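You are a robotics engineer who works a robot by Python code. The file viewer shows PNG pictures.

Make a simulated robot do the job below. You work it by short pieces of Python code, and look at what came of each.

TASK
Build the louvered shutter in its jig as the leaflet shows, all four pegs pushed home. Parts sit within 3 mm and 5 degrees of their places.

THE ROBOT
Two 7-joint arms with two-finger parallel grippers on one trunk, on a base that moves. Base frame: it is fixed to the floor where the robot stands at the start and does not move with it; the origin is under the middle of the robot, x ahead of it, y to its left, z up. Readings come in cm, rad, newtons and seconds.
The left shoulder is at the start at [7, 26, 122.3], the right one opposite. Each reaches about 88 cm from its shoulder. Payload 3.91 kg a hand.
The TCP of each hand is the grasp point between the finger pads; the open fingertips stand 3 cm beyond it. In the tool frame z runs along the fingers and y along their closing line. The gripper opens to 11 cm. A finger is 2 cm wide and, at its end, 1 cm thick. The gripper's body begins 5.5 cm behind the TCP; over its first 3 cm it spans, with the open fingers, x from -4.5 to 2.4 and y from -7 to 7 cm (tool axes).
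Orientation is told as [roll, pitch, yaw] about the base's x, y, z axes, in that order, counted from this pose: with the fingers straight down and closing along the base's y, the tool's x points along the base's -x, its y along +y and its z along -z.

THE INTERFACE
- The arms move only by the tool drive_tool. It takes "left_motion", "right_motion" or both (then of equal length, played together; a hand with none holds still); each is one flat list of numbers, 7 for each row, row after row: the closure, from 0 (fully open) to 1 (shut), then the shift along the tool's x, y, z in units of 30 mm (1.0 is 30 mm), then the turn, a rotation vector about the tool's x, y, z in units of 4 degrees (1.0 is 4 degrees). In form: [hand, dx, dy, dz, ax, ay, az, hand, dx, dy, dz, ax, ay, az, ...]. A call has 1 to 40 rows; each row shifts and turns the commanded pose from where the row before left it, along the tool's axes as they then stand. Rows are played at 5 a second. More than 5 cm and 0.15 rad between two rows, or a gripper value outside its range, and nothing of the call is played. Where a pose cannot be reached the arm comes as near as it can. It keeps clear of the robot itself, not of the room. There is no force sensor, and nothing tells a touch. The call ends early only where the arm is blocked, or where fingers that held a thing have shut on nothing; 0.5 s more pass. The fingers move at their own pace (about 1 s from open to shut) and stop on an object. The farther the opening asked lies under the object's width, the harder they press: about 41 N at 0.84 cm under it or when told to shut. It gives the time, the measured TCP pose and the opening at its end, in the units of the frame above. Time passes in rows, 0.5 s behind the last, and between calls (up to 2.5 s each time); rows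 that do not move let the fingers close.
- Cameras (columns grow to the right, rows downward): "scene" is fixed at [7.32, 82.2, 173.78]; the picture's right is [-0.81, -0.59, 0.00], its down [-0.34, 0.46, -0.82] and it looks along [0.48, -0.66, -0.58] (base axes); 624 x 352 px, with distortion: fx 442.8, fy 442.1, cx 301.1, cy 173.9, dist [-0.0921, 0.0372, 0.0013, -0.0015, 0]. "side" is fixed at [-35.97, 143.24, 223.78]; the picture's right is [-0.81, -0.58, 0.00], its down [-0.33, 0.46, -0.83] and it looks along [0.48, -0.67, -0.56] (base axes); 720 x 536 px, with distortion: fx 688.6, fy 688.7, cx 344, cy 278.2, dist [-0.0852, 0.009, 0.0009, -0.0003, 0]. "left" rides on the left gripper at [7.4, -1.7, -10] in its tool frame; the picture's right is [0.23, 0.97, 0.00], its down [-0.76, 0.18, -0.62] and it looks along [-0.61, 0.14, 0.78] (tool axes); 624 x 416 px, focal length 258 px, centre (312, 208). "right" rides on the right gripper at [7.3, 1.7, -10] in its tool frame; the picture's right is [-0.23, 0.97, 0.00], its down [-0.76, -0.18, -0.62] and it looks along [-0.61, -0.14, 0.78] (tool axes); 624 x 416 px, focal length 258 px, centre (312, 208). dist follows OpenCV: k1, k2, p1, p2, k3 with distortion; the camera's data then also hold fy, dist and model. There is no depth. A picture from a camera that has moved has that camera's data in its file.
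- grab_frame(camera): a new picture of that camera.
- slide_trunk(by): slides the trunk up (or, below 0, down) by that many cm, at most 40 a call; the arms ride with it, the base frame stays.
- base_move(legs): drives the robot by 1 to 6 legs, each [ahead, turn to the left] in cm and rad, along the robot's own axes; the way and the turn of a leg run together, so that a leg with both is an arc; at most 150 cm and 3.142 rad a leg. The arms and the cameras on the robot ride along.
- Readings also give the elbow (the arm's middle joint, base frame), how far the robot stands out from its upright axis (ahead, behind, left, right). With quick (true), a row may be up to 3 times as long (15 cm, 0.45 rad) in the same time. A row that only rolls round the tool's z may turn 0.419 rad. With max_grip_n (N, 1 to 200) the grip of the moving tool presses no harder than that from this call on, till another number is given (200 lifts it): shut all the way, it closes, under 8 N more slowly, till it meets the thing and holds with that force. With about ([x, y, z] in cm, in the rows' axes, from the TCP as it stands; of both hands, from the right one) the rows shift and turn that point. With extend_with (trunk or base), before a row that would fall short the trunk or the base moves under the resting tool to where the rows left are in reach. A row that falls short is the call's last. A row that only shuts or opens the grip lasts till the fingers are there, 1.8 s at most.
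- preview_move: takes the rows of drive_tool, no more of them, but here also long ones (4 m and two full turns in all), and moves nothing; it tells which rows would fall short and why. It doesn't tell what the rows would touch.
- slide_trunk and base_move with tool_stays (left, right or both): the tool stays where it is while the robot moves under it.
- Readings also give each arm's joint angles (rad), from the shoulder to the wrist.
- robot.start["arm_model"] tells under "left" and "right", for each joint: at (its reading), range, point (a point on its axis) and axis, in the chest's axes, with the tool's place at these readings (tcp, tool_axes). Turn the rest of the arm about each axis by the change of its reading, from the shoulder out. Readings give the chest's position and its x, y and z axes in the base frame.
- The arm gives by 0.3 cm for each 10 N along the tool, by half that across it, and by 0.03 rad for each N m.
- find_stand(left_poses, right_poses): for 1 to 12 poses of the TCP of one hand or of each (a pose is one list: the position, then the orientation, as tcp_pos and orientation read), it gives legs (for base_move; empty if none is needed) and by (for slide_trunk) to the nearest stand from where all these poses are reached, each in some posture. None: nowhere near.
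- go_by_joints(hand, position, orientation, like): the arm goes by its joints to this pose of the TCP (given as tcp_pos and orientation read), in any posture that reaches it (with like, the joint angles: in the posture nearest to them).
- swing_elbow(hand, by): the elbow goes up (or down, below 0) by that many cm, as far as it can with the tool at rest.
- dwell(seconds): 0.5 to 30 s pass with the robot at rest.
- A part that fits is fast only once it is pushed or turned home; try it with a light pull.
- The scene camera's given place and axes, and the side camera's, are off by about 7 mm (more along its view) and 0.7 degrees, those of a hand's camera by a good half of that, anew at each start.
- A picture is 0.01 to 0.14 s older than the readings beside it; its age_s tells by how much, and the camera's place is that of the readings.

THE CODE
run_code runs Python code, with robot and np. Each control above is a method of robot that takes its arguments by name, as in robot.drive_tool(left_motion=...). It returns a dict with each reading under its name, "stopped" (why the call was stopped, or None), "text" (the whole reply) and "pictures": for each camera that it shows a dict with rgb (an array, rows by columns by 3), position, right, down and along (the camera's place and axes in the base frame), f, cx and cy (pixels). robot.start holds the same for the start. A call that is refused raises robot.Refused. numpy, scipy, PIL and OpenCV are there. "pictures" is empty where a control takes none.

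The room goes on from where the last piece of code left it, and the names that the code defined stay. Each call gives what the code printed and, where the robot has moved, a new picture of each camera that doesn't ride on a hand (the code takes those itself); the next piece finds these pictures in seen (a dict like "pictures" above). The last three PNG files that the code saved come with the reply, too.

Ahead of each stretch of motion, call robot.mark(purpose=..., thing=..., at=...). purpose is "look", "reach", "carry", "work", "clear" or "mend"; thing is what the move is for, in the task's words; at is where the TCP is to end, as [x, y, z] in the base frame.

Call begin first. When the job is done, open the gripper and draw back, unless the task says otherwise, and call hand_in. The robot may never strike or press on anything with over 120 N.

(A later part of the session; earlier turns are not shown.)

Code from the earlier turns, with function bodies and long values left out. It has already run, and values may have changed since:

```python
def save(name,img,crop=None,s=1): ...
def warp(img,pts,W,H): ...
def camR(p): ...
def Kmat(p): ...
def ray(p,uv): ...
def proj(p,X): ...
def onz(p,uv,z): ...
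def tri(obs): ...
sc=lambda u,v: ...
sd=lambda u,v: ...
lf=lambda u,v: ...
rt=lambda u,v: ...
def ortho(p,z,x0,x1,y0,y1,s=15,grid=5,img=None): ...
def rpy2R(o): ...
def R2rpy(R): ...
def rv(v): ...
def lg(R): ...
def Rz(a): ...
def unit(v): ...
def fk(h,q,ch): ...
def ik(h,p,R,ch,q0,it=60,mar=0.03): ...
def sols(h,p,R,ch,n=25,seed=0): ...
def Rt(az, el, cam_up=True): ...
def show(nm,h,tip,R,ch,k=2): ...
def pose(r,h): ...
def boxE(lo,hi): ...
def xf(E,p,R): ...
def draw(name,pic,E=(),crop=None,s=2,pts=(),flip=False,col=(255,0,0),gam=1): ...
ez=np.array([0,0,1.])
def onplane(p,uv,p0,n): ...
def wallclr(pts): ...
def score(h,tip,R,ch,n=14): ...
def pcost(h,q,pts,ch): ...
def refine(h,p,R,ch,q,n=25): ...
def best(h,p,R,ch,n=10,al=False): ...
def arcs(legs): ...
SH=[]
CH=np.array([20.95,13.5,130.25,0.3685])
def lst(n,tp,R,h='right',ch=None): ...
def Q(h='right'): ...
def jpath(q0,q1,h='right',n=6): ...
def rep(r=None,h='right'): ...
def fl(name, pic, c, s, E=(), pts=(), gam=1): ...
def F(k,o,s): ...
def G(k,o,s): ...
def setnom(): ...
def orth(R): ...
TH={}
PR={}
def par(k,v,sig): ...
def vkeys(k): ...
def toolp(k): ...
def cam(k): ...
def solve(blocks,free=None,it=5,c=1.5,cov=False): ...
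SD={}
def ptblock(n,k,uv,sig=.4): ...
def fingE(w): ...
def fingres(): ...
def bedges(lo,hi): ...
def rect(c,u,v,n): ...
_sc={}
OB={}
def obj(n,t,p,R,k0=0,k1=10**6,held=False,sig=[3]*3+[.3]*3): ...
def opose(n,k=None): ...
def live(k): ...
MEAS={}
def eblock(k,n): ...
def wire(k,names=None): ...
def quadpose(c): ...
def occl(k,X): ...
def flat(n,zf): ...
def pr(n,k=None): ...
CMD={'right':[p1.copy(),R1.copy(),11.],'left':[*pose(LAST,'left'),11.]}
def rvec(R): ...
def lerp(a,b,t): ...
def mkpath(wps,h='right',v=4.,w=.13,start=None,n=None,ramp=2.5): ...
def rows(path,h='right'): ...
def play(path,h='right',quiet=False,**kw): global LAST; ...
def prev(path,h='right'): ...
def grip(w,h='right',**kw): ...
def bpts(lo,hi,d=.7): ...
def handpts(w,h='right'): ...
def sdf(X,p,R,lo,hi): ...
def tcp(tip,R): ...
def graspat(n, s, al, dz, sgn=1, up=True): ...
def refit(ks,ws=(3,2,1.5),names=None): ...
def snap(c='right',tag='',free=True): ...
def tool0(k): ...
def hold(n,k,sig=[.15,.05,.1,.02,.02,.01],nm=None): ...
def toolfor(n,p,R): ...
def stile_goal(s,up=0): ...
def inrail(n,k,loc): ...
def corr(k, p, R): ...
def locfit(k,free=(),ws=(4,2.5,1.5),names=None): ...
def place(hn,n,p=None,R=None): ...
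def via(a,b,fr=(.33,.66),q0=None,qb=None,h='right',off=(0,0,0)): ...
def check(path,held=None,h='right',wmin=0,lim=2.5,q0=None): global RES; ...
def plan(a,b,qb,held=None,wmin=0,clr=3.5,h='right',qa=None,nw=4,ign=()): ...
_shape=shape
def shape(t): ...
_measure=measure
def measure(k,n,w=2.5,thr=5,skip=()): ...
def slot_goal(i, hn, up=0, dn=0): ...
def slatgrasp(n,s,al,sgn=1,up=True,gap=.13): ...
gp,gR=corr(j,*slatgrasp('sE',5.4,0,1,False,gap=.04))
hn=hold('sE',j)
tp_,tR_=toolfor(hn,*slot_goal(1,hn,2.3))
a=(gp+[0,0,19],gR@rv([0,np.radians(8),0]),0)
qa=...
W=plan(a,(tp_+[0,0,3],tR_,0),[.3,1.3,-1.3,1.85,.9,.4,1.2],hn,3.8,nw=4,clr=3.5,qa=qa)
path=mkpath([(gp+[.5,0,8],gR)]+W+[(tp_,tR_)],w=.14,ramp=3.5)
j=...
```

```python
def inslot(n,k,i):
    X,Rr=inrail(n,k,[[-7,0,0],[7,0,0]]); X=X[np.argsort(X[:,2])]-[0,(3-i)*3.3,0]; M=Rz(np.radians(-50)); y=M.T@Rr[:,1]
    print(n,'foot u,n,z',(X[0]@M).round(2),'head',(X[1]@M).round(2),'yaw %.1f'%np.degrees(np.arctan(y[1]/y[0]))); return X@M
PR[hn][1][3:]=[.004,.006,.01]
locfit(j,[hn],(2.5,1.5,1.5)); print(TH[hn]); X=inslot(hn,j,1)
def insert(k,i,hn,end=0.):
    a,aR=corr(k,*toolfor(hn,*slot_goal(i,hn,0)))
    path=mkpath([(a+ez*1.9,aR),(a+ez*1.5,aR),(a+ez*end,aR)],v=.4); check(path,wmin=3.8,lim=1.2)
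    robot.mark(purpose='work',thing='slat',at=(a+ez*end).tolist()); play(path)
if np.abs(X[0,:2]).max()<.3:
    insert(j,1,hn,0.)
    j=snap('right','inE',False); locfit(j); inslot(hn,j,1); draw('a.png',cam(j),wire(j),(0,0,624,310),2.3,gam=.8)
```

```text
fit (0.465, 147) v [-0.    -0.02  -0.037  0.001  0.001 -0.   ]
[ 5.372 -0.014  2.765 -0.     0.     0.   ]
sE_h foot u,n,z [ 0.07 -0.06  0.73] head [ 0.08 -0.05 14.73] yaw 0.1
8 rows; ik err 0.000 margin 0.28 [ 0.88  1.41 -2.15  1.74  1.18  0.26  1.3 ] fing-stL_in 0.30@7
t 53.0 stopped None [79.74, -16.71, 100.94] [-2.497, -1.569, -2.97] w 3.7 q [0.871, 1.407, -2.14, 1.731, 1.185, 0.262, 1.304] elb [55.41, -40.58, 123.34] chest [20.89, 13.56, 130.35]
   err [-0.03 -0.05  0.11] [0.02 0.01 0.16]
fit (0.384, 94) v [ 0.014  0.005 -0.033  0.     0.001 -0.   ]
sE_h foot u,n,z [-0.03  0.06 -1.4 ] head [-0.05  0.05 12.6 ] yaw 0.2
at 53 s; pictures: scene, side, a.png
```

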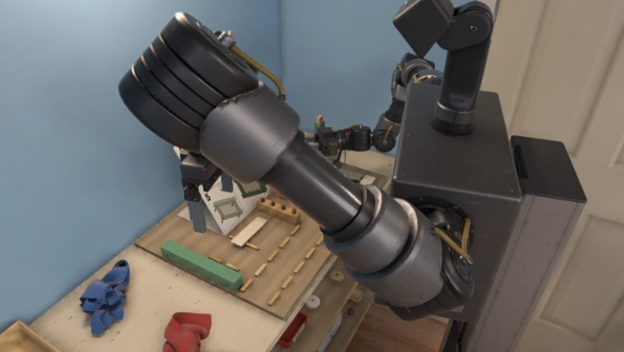

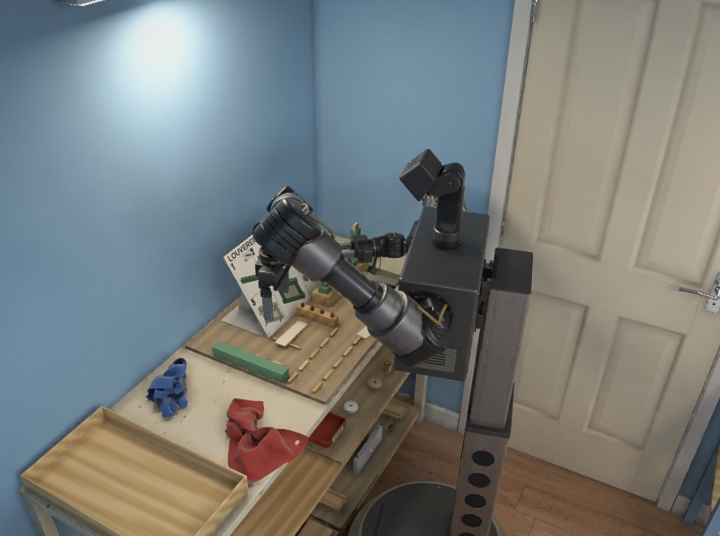

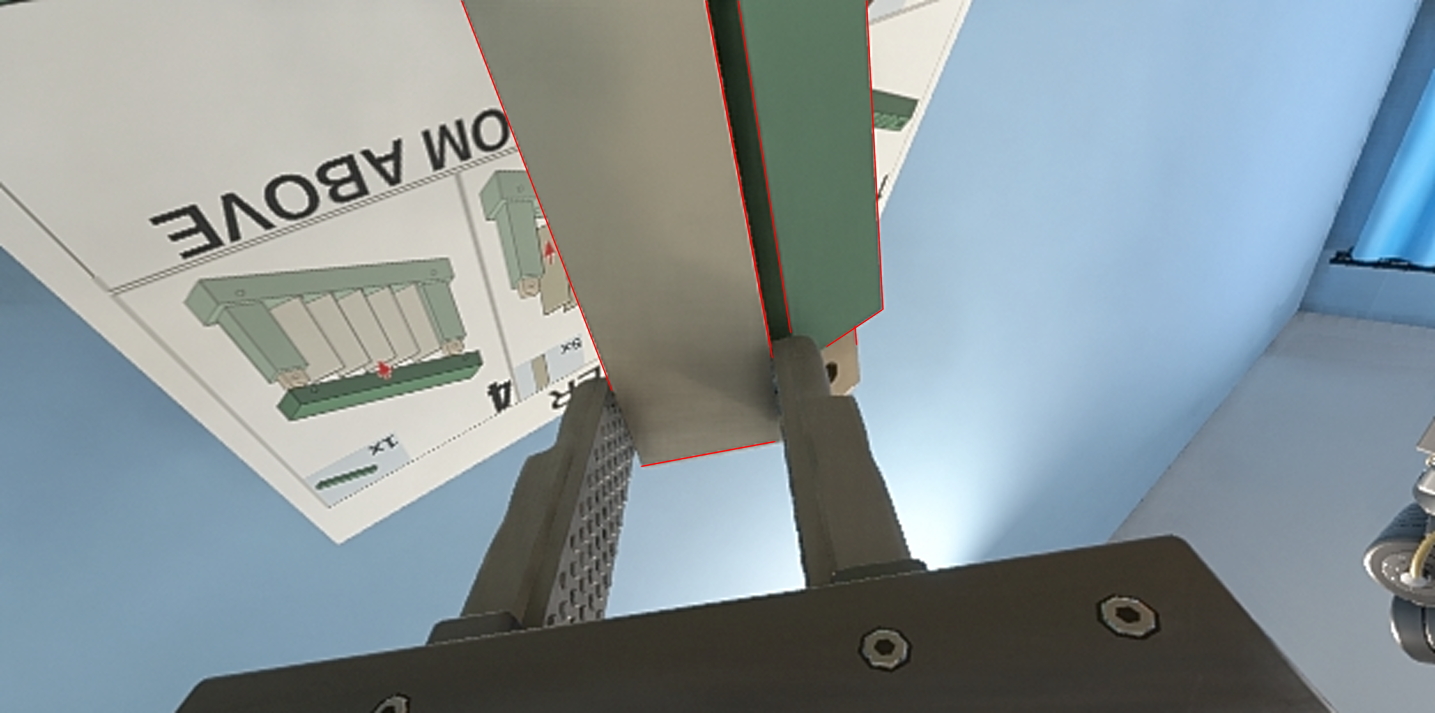

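```python
def release(hn,i,w=4.9):
    robot.mark(purpose='clear',thing='slat',at=(CMD['right'][0]-4*CMD['right'][1][:,2]).tolist())
    n='S%d'%i; place(hn,n); grip(w); k=snap('right','rel'+n); locfit(k,[n],(5,3,1.5)); inslot(n,k,i)
    draw('b.png',cam(k),wire(k),(0,0,624,310),2.3,gam=.8); return k
j=release(hn,1)
gp,gR=slatgrasp('sA',2,25,gap=.1); c0=tuple(CMD['right'])
W=plan((c0[0]-c0[1][:,2]*4+[-1.5,0,1],c0[1],4.9),(gp+[-1,0,8],gR,4.9),[1.2,.9,-1.7,1.7,-.85,.07,.9],nw=4,clr=3)
for w_ in W: print(w_[0],w_[1][:,2],w_[1][:,0])
path=mkpath(W+[(gp+ez*3,gR,4.9)],w=.145); check(path+mkpath([(gp,gR)],start=path[-1]),lim=3); prev(path+[(gp,gR,5.)])
```

```text
t 53.6 stopped None [79.75, -16.69, 100.79] [2.472, -1.569, -1.66] w 4.88 q [0.871, 1.407, -2.14, 1.731, 1.185, 0.264, 1.306] elb [55.41, -40.58, 123.34] chest [20.99, 13.46, 130.25]
   err [-0.02 -0.03 -0.04] [ 0.1   0.1  -0.08]
fit (0.245, 111) v [ 0.021 -0.005 -0.017  0.     0.001 -0.   ]
S1 foot u,n,z [-0.05 -0.04 -1.4 ] head [-0.03  0.03 12.6 ] yaw 0.0
[ 75.521 -19.569 101.827] [0.687 0.727 0.001] [ 0.002 -0.    -1.   ]
[ 74.299 -13.397 106.541] [0.55  0.833 0.063] [ 0.067  0.032 -0.997]
[ 74.198  -4.597 104.692] [ 0.41   0.899 -0.153] [-0.024 -0.157 -0.987]
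[74.504  3.022 99.773] [ 0.235  0.842 -0.486] [-0.042 -0.491 -0.87 ]
[76.621  7.814 96.661] [ 0.105  0.702 -0.704] [ 0.025 -0.71  -0.704]
[77.912  8.094 94.738] [-0.051  0.481 -0.875] [ 0.118 -0.867 -0.484]
19 rows; ik err 0.000 margin 0.23 [ 1.37  0.81 -2.01  1.64 -0.55  0.08  1.02] fing-stL_in 1.41@0 fing-S1 0.59@0 body-stL_in 2.63@9 cam-stL_in 2.55@12 fing-sA 0.54@17 fing-board 0.09@18 fing-leaf 1.90@18 fing-blk 2.46@18 body-blk 1.97@18 cam-blk 2.29@18 arm-stL_in 2.33@18
preview: every row is in reach
at 54 s; pictures: scene, side, b.png
```

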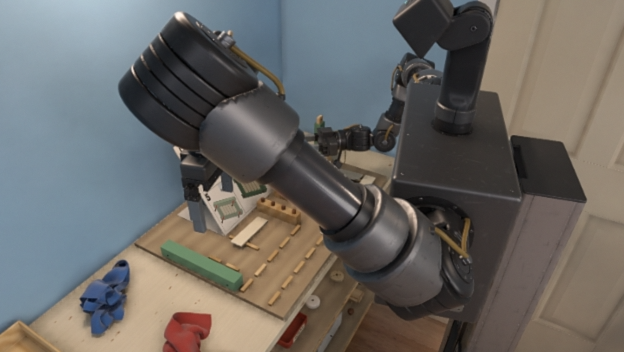

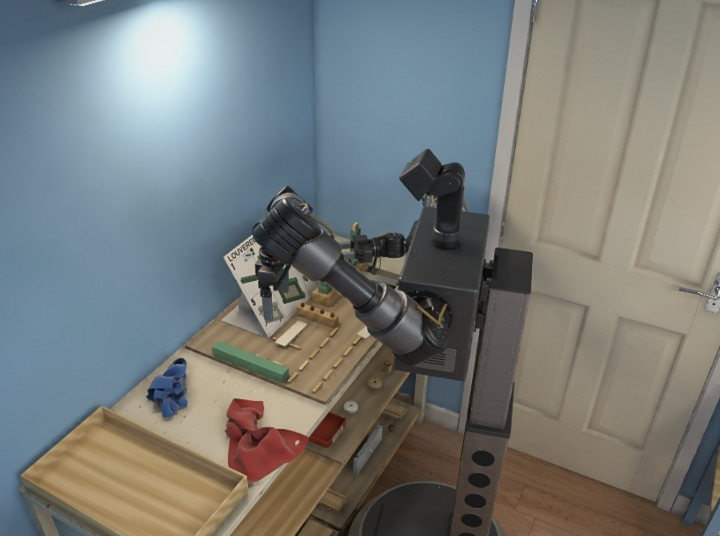

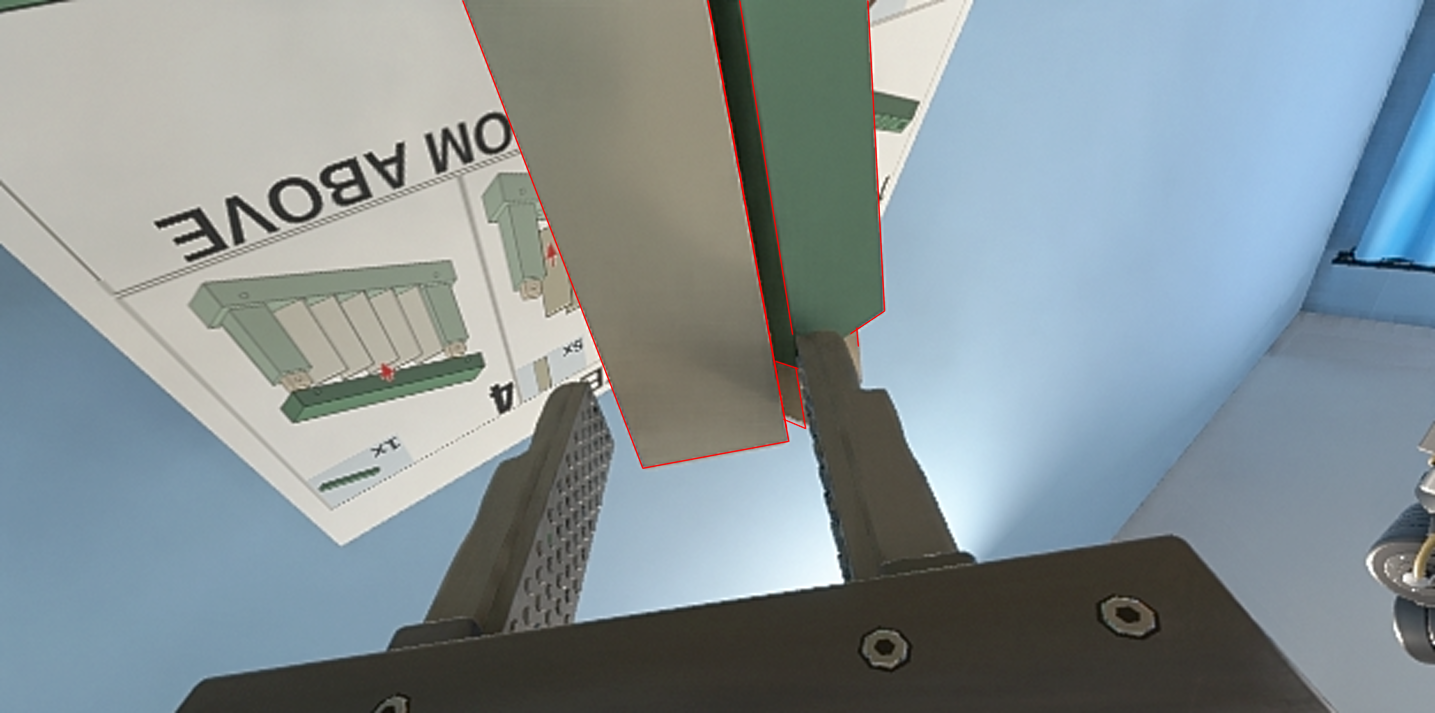

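```python
robot.mark(purpose='reach',thing='slat',at=gp.tolist()); play(path)
j=snap('right','preA'); refit([j],(4,2,1.5)); pr('sA'); print(TH['v%d'%j]); fl('a.png',cam(j),(0,100,624,416),2.3,wire(j));
```

```text
t 57.2 stopped None [78.84, 8.08, 89.72] [-0.014, -0.504, 1.706] w 4.88 q [1.398, 0.843, -1.95, 1.696, -0.632, 0.066, 1.044] elb [71.1, -23.11, 124.39] chest [21.0, 13.41, 130.41]
   err [-0.07 -0.01 -0.02] [-0.06  0.02 -0.02]
(0.275, 7110)
sA [78.5  11.55 84.33] ypr [-82.47   4.34   0.23] sd [0.02 0.03 0.04] [0.39 0.16 0.09]
[-0.024  0.002 -0.038  0.    -0.    -0.   ]
at 57 s; pictures: scene, side, a.png
```

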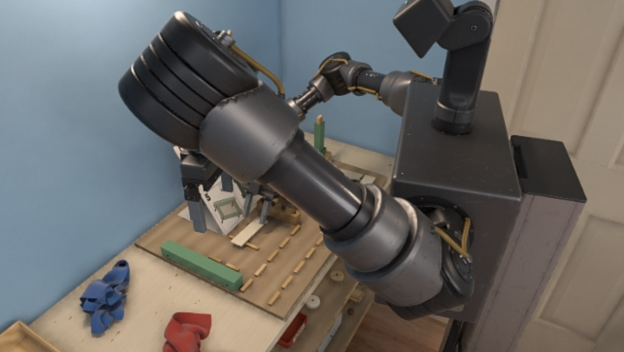

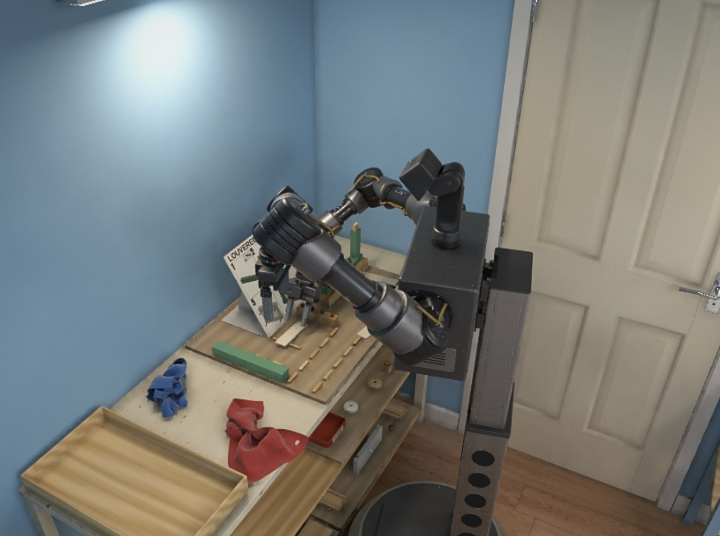

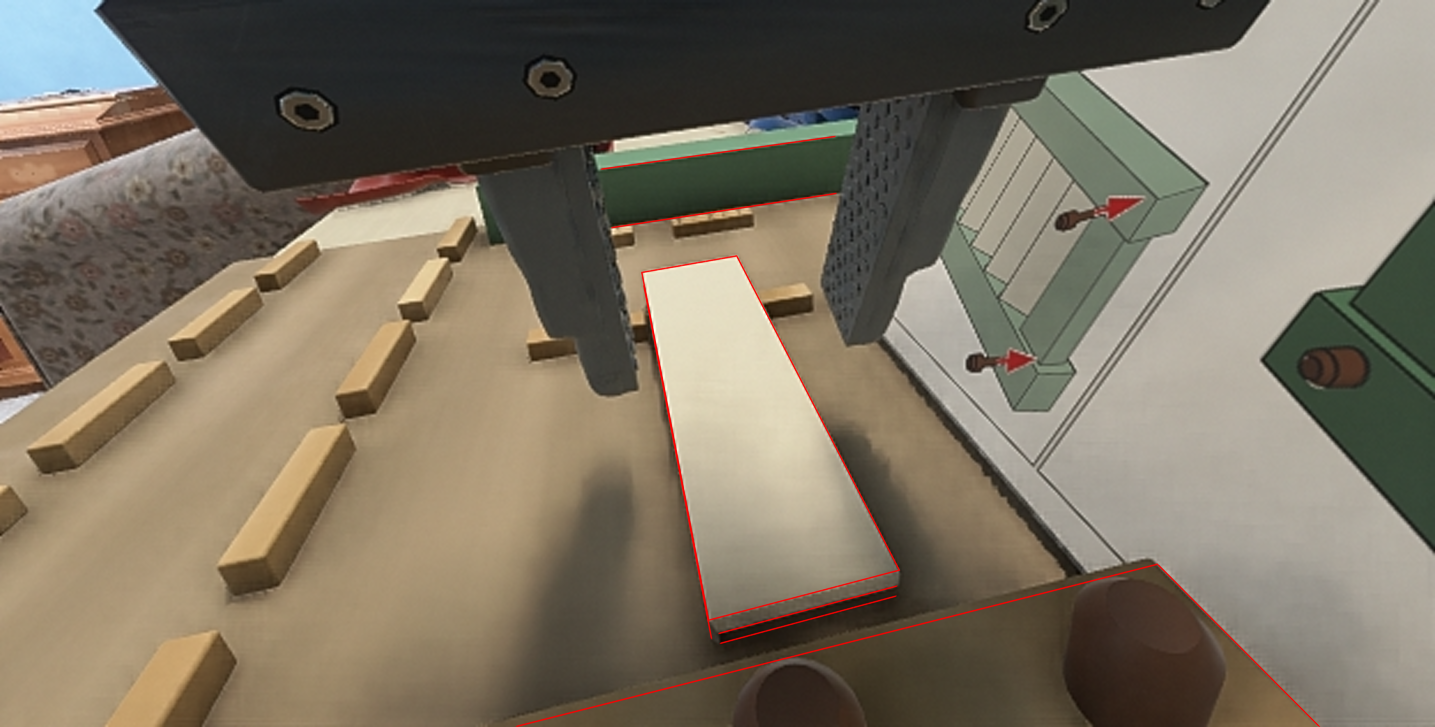

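```python
def take(n,k,g,fl_=True):
    global gp,gR,hn,j
    gp,gR=corr(k,*g); path=mkpath([(gp,gR)],v=1.1); check(path,lim=1.5); play(path); grip(0)
    j=snap('right','grip'+n); hn=hold(n,j,sig=[.15,.05,.1,.006,.01,.01]); locfit(j,[hn]); print(PR[hn][0],TH[hn],SD[hn])
    fl('a.png',cam(j),(0,100,624,416),2.3,wire(j))
def tohover(i,qb=(.9,1.6,-1.7,1.9,.4,.1,-1.8),lift=(0,0,4),up=2.3,side=(0,-.3,2.5)):
    global tp_,tR_,path
    tp_,tR_=toolfor(hn,*slot_goal(i,hn,up))
    W=plan((gp+lift,gR,0),(tp_+side,tR_,0),qb,hn,3.8,nw=4,clr=3.)
    for w_ in W: print(w_[0].round(1),w_[1][:,2].round(2))
    path=mkpath(W+[(tp_,tR_)],w=.14,ramp=3); d=check(path,hn,wmin=3.8,lim=2.5); return prev(path) and d
take('sA',j,slatgrasp('sA',2,25,gap=.1)); tohover(2,lift=(-1,0,4))
```

```text
5 rows; ik err 0.000 margin 0.61 [ 1.34  0.82 -1.96  1.62 -0.58  0.09  1.  ] fing-sA 0.52@4 fing-board 0.14@4
t 58.5 stopped None [78.89, 7.9, 86.65] [-0.009, -0.513, 1.704] w 4.88 q [1.33, 0.82, -1.95, 1.628, -0.583, 0.077, 0.997] elb [70.93, -22.69, 122.46] chest [21.02, 13.4, 130.4]
   err [-0.08 -0.22 -0.11] [ 0.06 -0.19 -0.16]
t 59.9 stopped None [78.91, 7.9, 86.68] [-0.007, -0.511, 1.701] w 3.67 q [1.332, 0.819, -1.95, 1.625, -0.59, 0.082, 1.0] elb [71.13, -22.42, 122.7] chest [21.0, 13.39, 130.4]
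   err [-0.06 -0.22 -0.08] [-0.07 -0.11 -0.28]
fit (0.262, 113) v [ 0.004 -0.019  0.031  0.     0.001  0.   ]
[-1.818  0.     3.81   0.     0.     0.   ] [-1.818  0.006  3.849 -0.001  0.001  0.003] [0.093 0.013 0.066 0.006 0.005 0.003]
[78.   8.1 90.8] [-0.06  0.49 -0.87]
[74.8  7.3 97.7] [ 0.15  0.62 -0.77]
[ 72.8   0.  101.2] [ 0.32  0.65 -0.69]
[ 72.1  -9.3 102.2] [ 0.44  0.66 -0.61]
[ 74.6 -16.7 103.4] [ 0.55  0.67 -0.51]
[ 80.2 -20.3 103.5] [ 0.62  0.66 -0.42]
23 rows; ik err 0.000 margin 0.20 [ 1.38  1.7  -2.17  1.91  0.26  0.2  -1.91] fing-board 1.15@0 held-board 0.96@0 held-blk 2.00@2 cam-stL_in 2.04@8 held-S1 1.51@22 fing-S1 1.43@22 held-rail 0.74@22
preview: every row is in reach
at 60 s; pictures: scene, side, a.png
```

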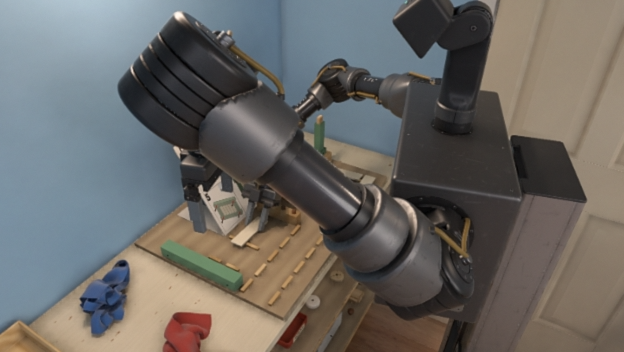

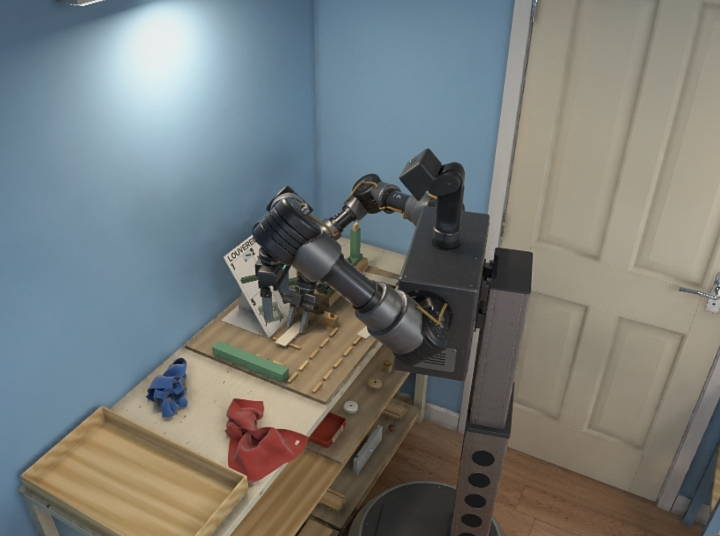

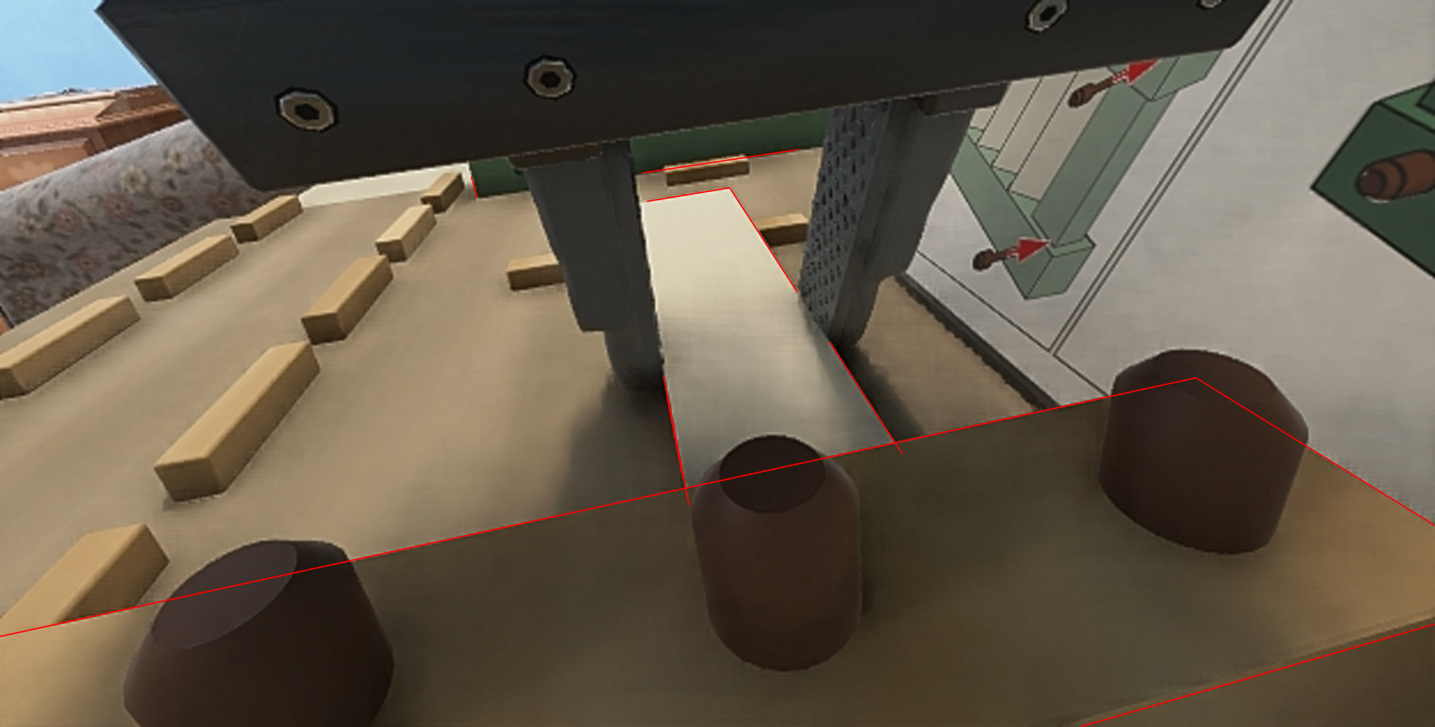

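```python
KPEG=j
def hover(i):
    global j
    robot.mark(purpose='carry',thing='slat',at=(tp_-ez*2.3).tolist()); play(path)
    j=snap('right','hover%d'%i); locfit(j,[],(3,1.5)); print('slip px',np.abs(eblock(j,hn)[1].raw()).mean().round(2)); locfit(j,[hn],(2,1.5)); print(TH[hn]); X=inslot(hn,j,i)
    draw('a.png',cam(j),wire(j),(100,40,524,300),3.3,gam=.8); return X
hover(2);
```

```text
t 65.0 stopped None [80.31, -20.14, 100.8] [0.001, 1.134, -2.332] w 3.67 q [1.342, 1.7, -2.131, 1.913, 0.26, 0.194, -1.906] elb [48.19, -44.29, 129.09] chest [21.04, 13.43, 130.03]
   err [ 0.07 -0.15 -0.17] [-0.15 -0.07 -0.22]
fit (0.397, 454) v [ 0.049 -0.01  -0.054 -0.    -0.     0.001]
slip px 0.29
fit (0.385, 527) v [ 0.077 -0.016 -0.07   0.     0.     0.001]
[-1.839  0.     3.86  -0.002  0.001  0.002]
sA_h foot u,n,z [ 0.13 -0.01  0.69] head [ 0.12  0.01 14.69] yaw -0.1
at 65 s; pictures: scene, side, a.png
```

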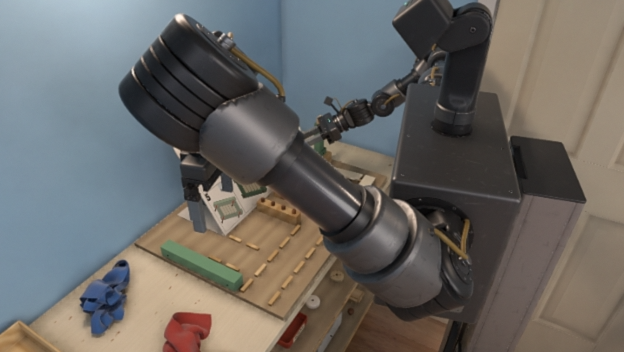

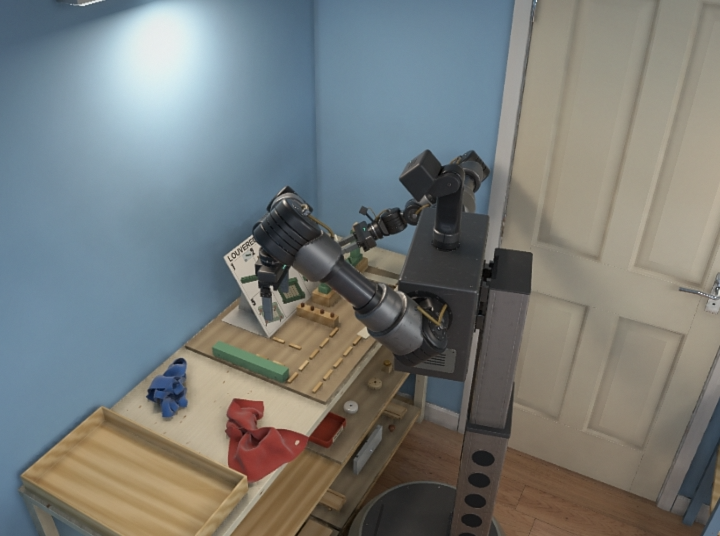

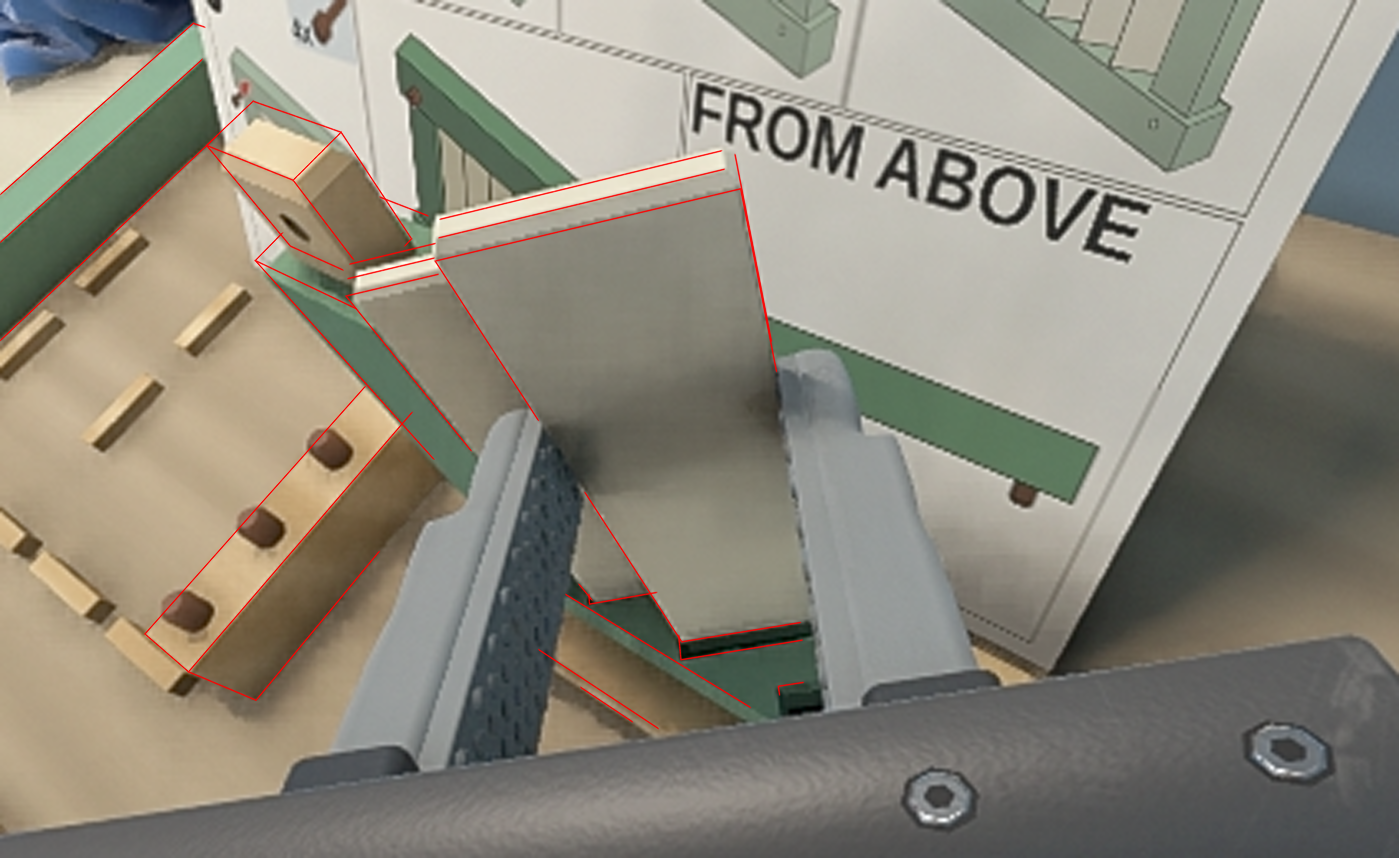

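```python
def seat(i,end=-.08):
    global j
    insert(j,i,hn,end); j=snap('right','in%d'%i,False); locfit(j); print('slip px',np.abs(eblock(j,hn)[1].raw()).mean().round(2)); X=inslot(hn,j,i)
    draw('a.png',cam(j),wire(j),(100,40,524,300),3.3,gam=.8); return X
refit([17,18,19,j],(3,2,1.5)); inslot(hn,j,2); print(inrail('stL_in',j,[[-5.5,0,0],[7.8,0,0]])[0]); inslot('S1',j,1)
X=seat(2)
if X[0,2]<-1.3: j=release(hn,2)
```

```text
(0.274, 7727)
sA_h foot u,n,z [ 0.15 -0.03  0.76] head [ 0.14 -0.01 14.76] yaw -0.1
[[ 0.02  10.59   0.143]
 [ 0.12  10.748 13.442]]
S1 foot u,n,z [-0.09  0.03 -1.35] head [-0.08  0.13 12.65] yaw -1.4
8 rows; ik err 0.000 margin 0.36 [ 1.31  1.64 -2.21  1.86  0.38  0.2  -1.9 ] 
t 67.1 stopped None [80.18, -19.92, 99.68] [0.014, 1.167, -2.317] w 3.67 q [1.22, 1.641, -2.129, 1.862, 0.421, 0.209, -1.897] elb [49.87, -43.91, 128.88] chest [20.62, 13.69, 130.33]
   err [ 0.03 -0.03  1.06] [ 0.94 -1.55 -0.16]
fit (0.362, 452) v [ 0.004 -0.097 -0.006  0.     0.003 -0.   ]
slip px 0.87
sA_h foot u,n,z [-0.01  0.31 -0.35] head [-0.08 -0.13 13.65] yaw -0.2
at 67 s; pictures: scene, side, a.png
```

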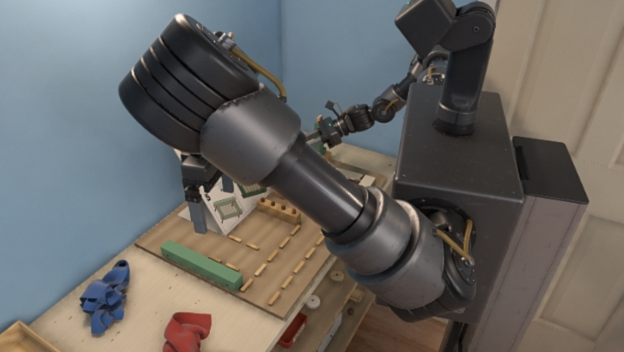

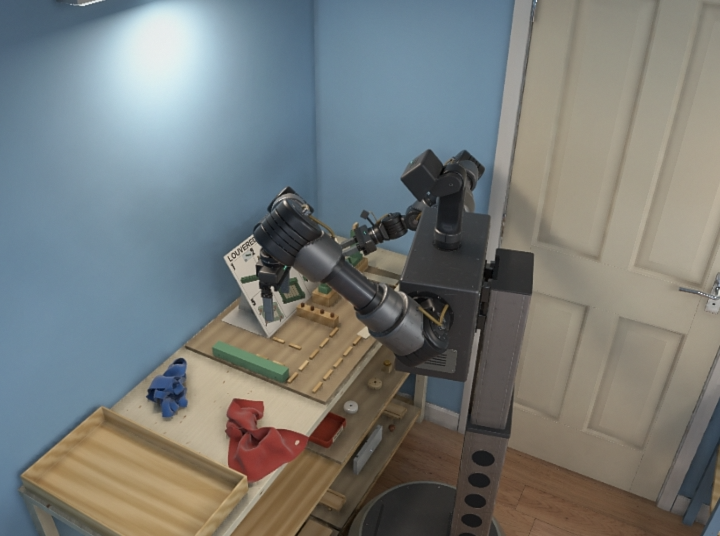

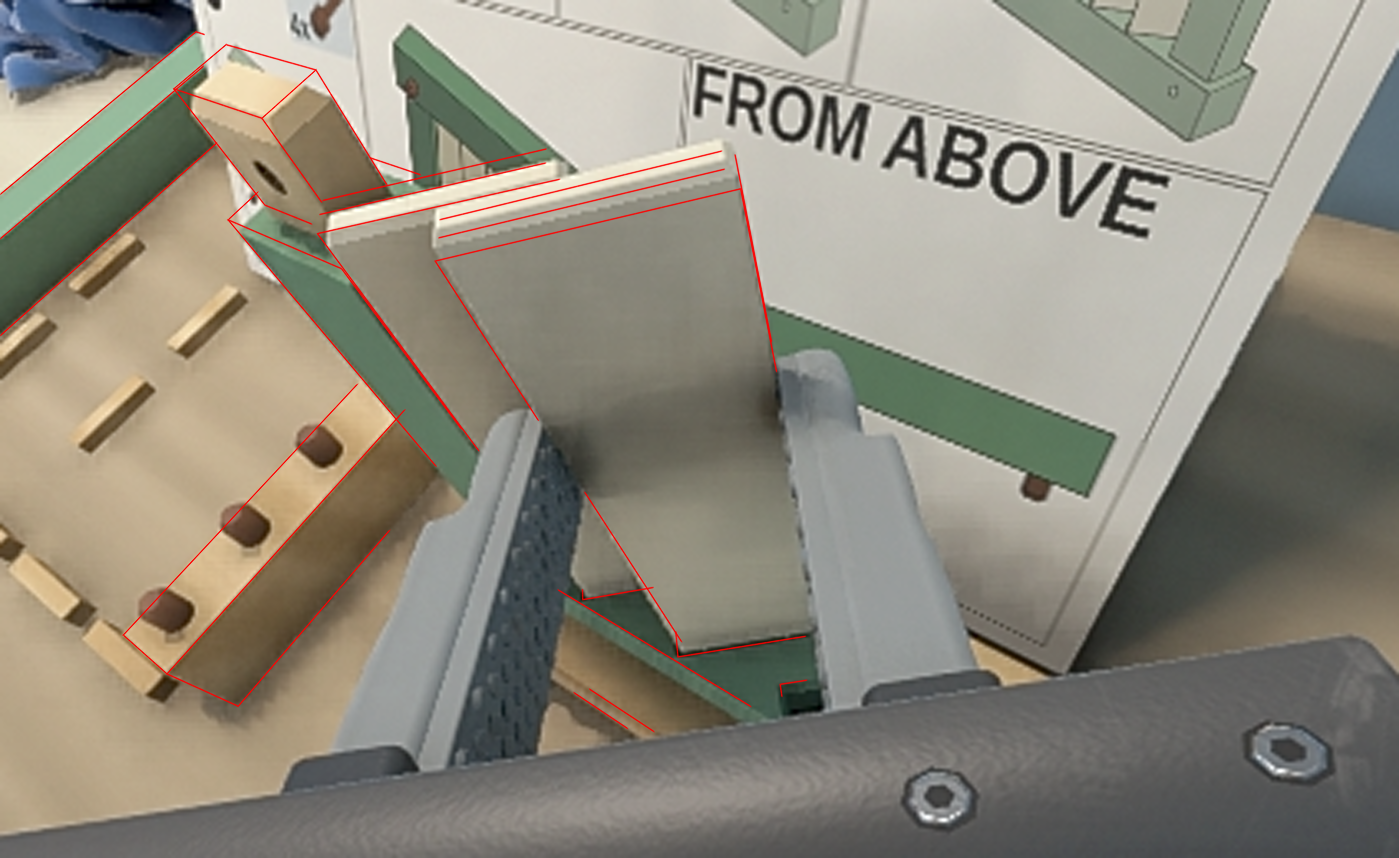

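```python
print([(k,s['tag']) for k,s in enumerate(SH)])
save('a.png',np.vstack([draw(None,cam(k),(),(265,205,365,260),12,gam=.6) for k in (j-1,j)]))
draw('b.png',cam(14),(),(370,150,570,235),7,gam=.7)
save('c.png',np.vstack([draw(None,cam(j-1),E_,(200,75,340,135),10,gam=1) for E_ in ((),wire(j-1))]))
```

```text
[(0, 'start'), (1, 'start'), (2, 'start'), (3, 'start'), (4, 'stand'), (5, 'stand'), (6, 'overR'), (7, 'preR'), (8, 'gripR'), (9, 'hoverR'), (10, 'inR'), (11, 'preL'), (12, 'gripL'), (13, 'hoverL'), (14, 'inL'), (15, 'preE'), (16, 'gripE'), (17, 'hoverE'), (18, 'inE'), (19, 'relS1'), (20, 'preA'), (21, 'gripsA'), (22, 'hover2'), (23, 'in2')]
at 67 s; pictures: a.png, b.png, c.png
```

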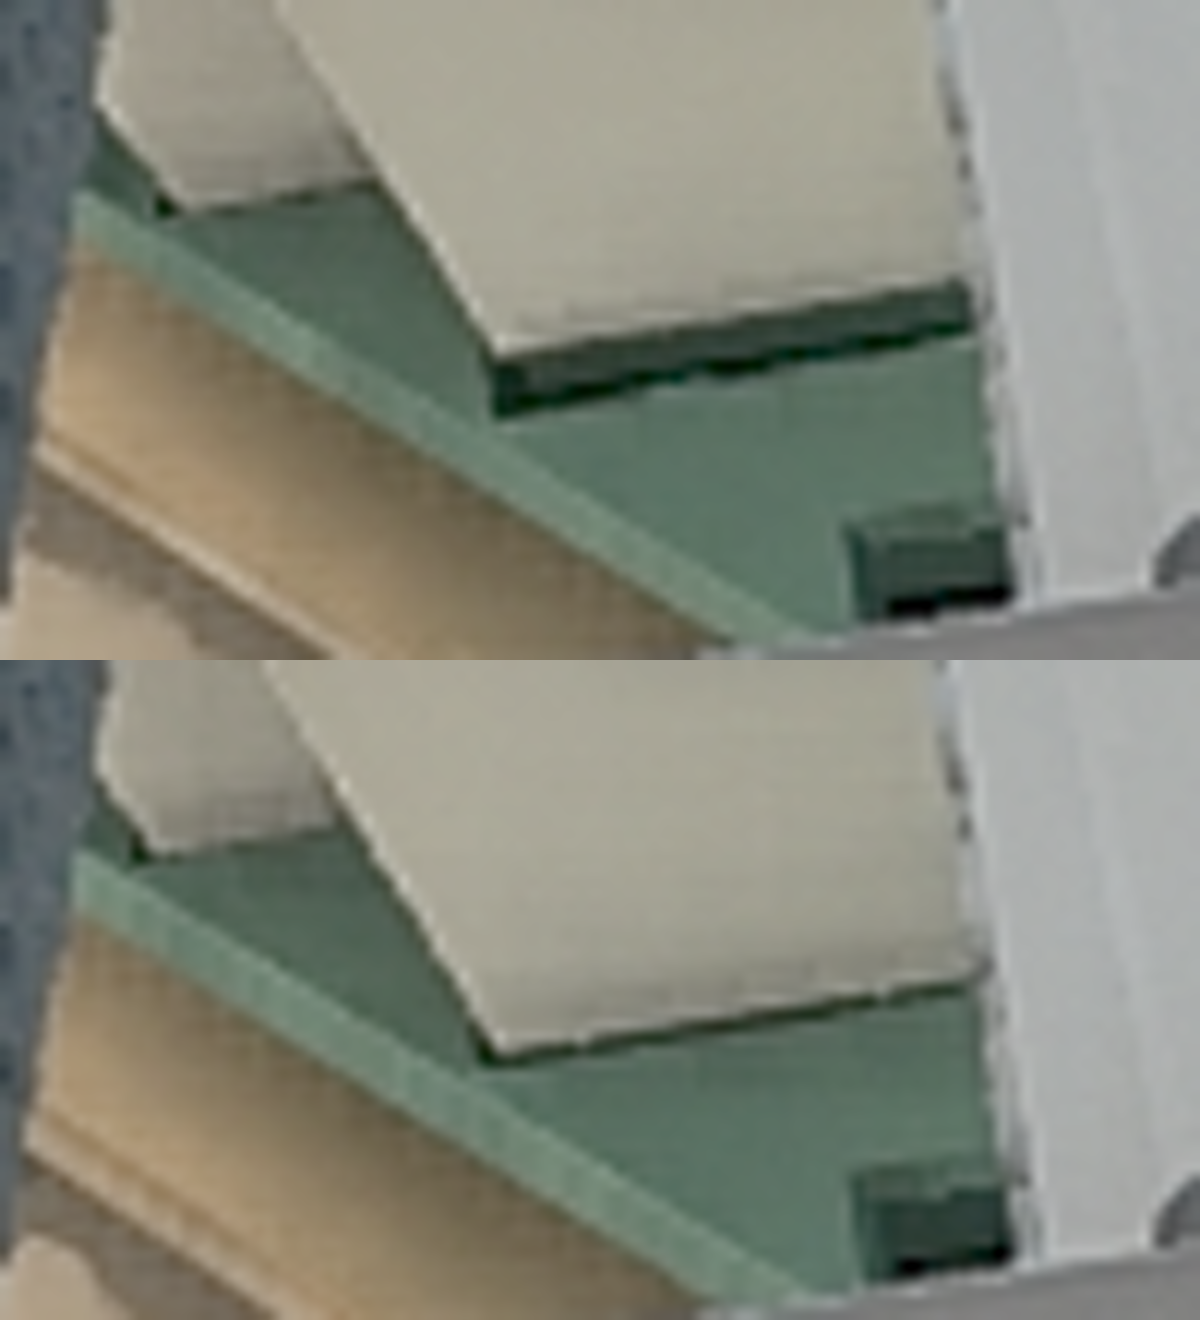

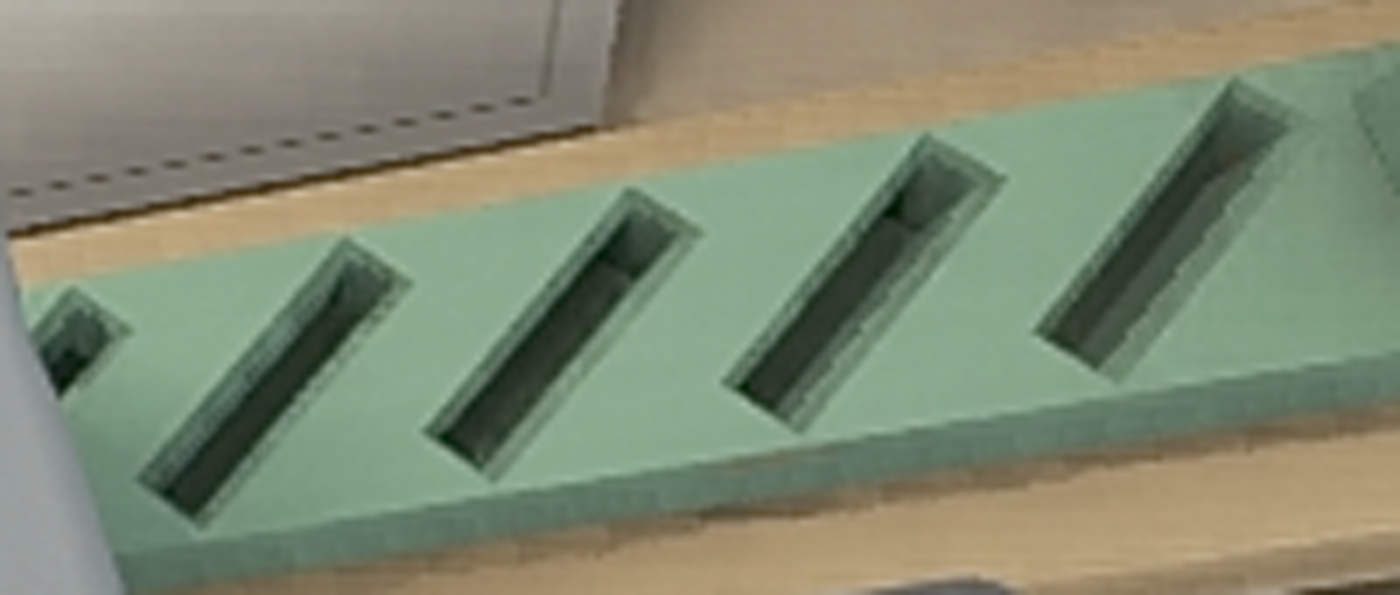

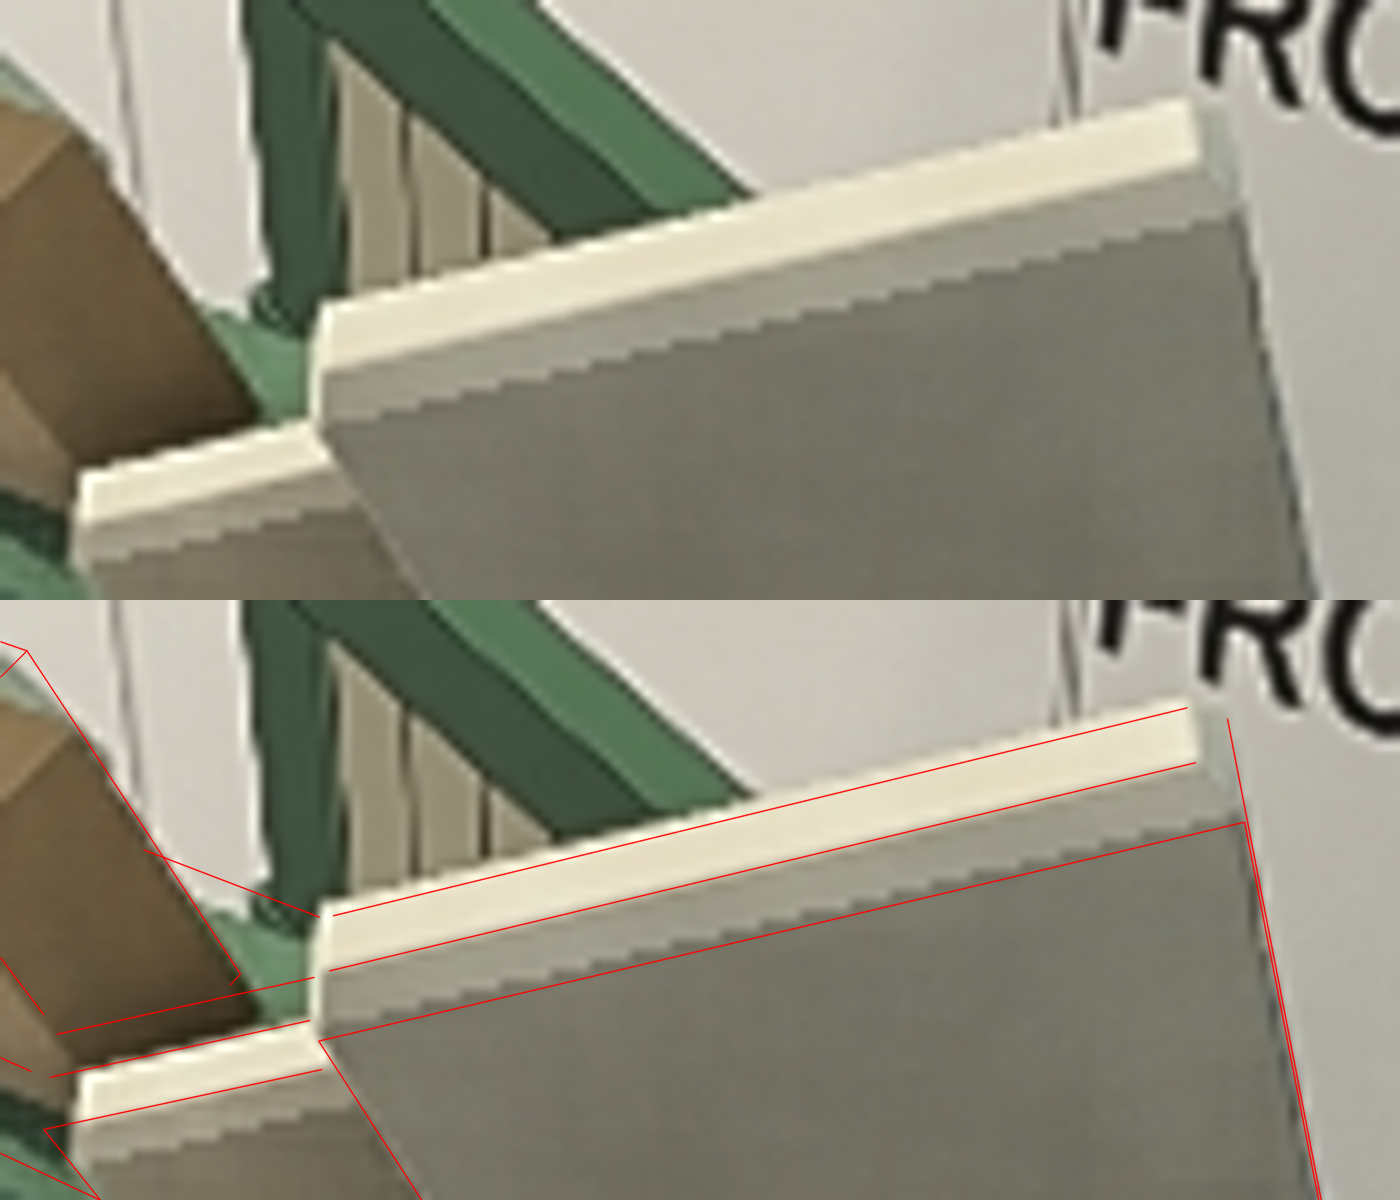

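```python
c=CMD['right']; robot.mark(purpose='mend',thing='slat',at=(c[0]+ez*1.5).tolist()); play(mkpath([(c[0]+ez*1.5,c[1])],v=.8))
j=snap('right','back2')
def shape(t):
    if t!='slat': return _shape(t)
    d=TH['d_slat']; key=('s2',d.tobytes())
    if key in _sc: return _sc[key]
    L,W,T=d[:3]/2; c,e=d[3:]; E=[]
    for s in(1,-1):
        for y in(1,-1): E.append(([-L+c,y*W,s*T],[L-c,y*W,s*T],[0,0,s],[0,y,0]))
        for x in(1,-1):
            cn=unit([x*e,0,s*c]); E.append(([x*(L-c),-W,s*T],[x*(L-c),W,s*T],[0,0,s],cn)); E.append(([x*L,-W+e,s*(T-e)],[x*L,W-e,s*(T-e)],cn,[x,0,0]))
    _sc[key]=(np.array(E,float),[(-np.array([L-c,W,T]),np.array([L-c,W,T])),(-np.array([L,W-e,T-e]),np.array([L,W-e,T-e]))]); return _sc[key]
def measure(k,n,w=2.5,thr=5,skip=()):
    if OB[n]['t']=='slat':
        C=cam(k); p,R=opose(n,k); skip=list(skip)
        for i,(a,b,n1,n2) in enumerate(shape('slat')[0]):
            v=C['position']-p-R@(a+b)/2; D=np.linalg.norm(v); c1=v@R@n1/D;c2=v@R@n2/D; m=i%6
            if m<2: ok=c1>.1 or (c2*.6*C['f']/D>4.5)
            elif m in(2,4): ok=c1>.1 and (c2<.1 or (D<17 and c2>.6 and w<=2.5))
            else: ok=(c1>.1 and (v@R[:,2])*a[2]>0) or (D<17 and c2>.6 and w<=2.5)
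            if not ok: skip.append(i)
    return _measure(k,n,w,thr,skip)
par('d_slat',[14.08,3.8,.6,.16,.125],[.1,.05,.03,.05,.05])
def renew(hn,k,sig=[.15,.05,.1,.006,.03,.01]):
    p,R=opose(hn); OB[hn]['k1']=k-1; n=hn+'x'; obj(n,OB[hn]['t'],p,R,k0=k,held=True,sig=sig)
    for f in('sz','skip'):
        if f in OB[hn]: OB[n][f]=OB[hn][f]
    for kk in list(MEAS):
        if kk[1]==hn and kk[0]>=k: MEAS.pop(kk)
    return n
hn=renew(hn,23)
for n in('S1','stL_in'): TH[n]=PR[n][0].copy()
for k in(22,23):
    TH['v%d'%k][:]=0
    for kk in list(MEAS):
        if kk[0]==k: MEAS.pop(kk)
# start value: turned about the grip
def pivot(hn,deg):
    p,R=opose(hn); M=rv([0,np.radians(deg),0]); g=np.array([.5,0,2.7]); TH[hn][:3]=g+M@(p-g); TH[hn][3:]=rvec(OB[hn]['R'].T@M@R)
pivot(hn,-1.4)
draw('a.png',cam(j),wire(j),(100,40,524,300),3.3,gam=.8);draw('b.png',cam(22),wire(22),(0,0,624,310),2.3,gam=.8);
```

```text
t 68.2 stopped None [80.09, -19.89, 100.06] [-0.006, 1.136, -2.335] w 3.67 q [1.234, 1.669, -2.087, 1.892, 0.332, 0.194, -1.899] elb [48.94, -44.18, 129.23] chest [20.95, 13.44, 130.3]
   err [-0.06 -0.   -0.06] [-0.03  0.01 -0.15]
at 68 s; pictures: scene, side, a.png, b.png
```

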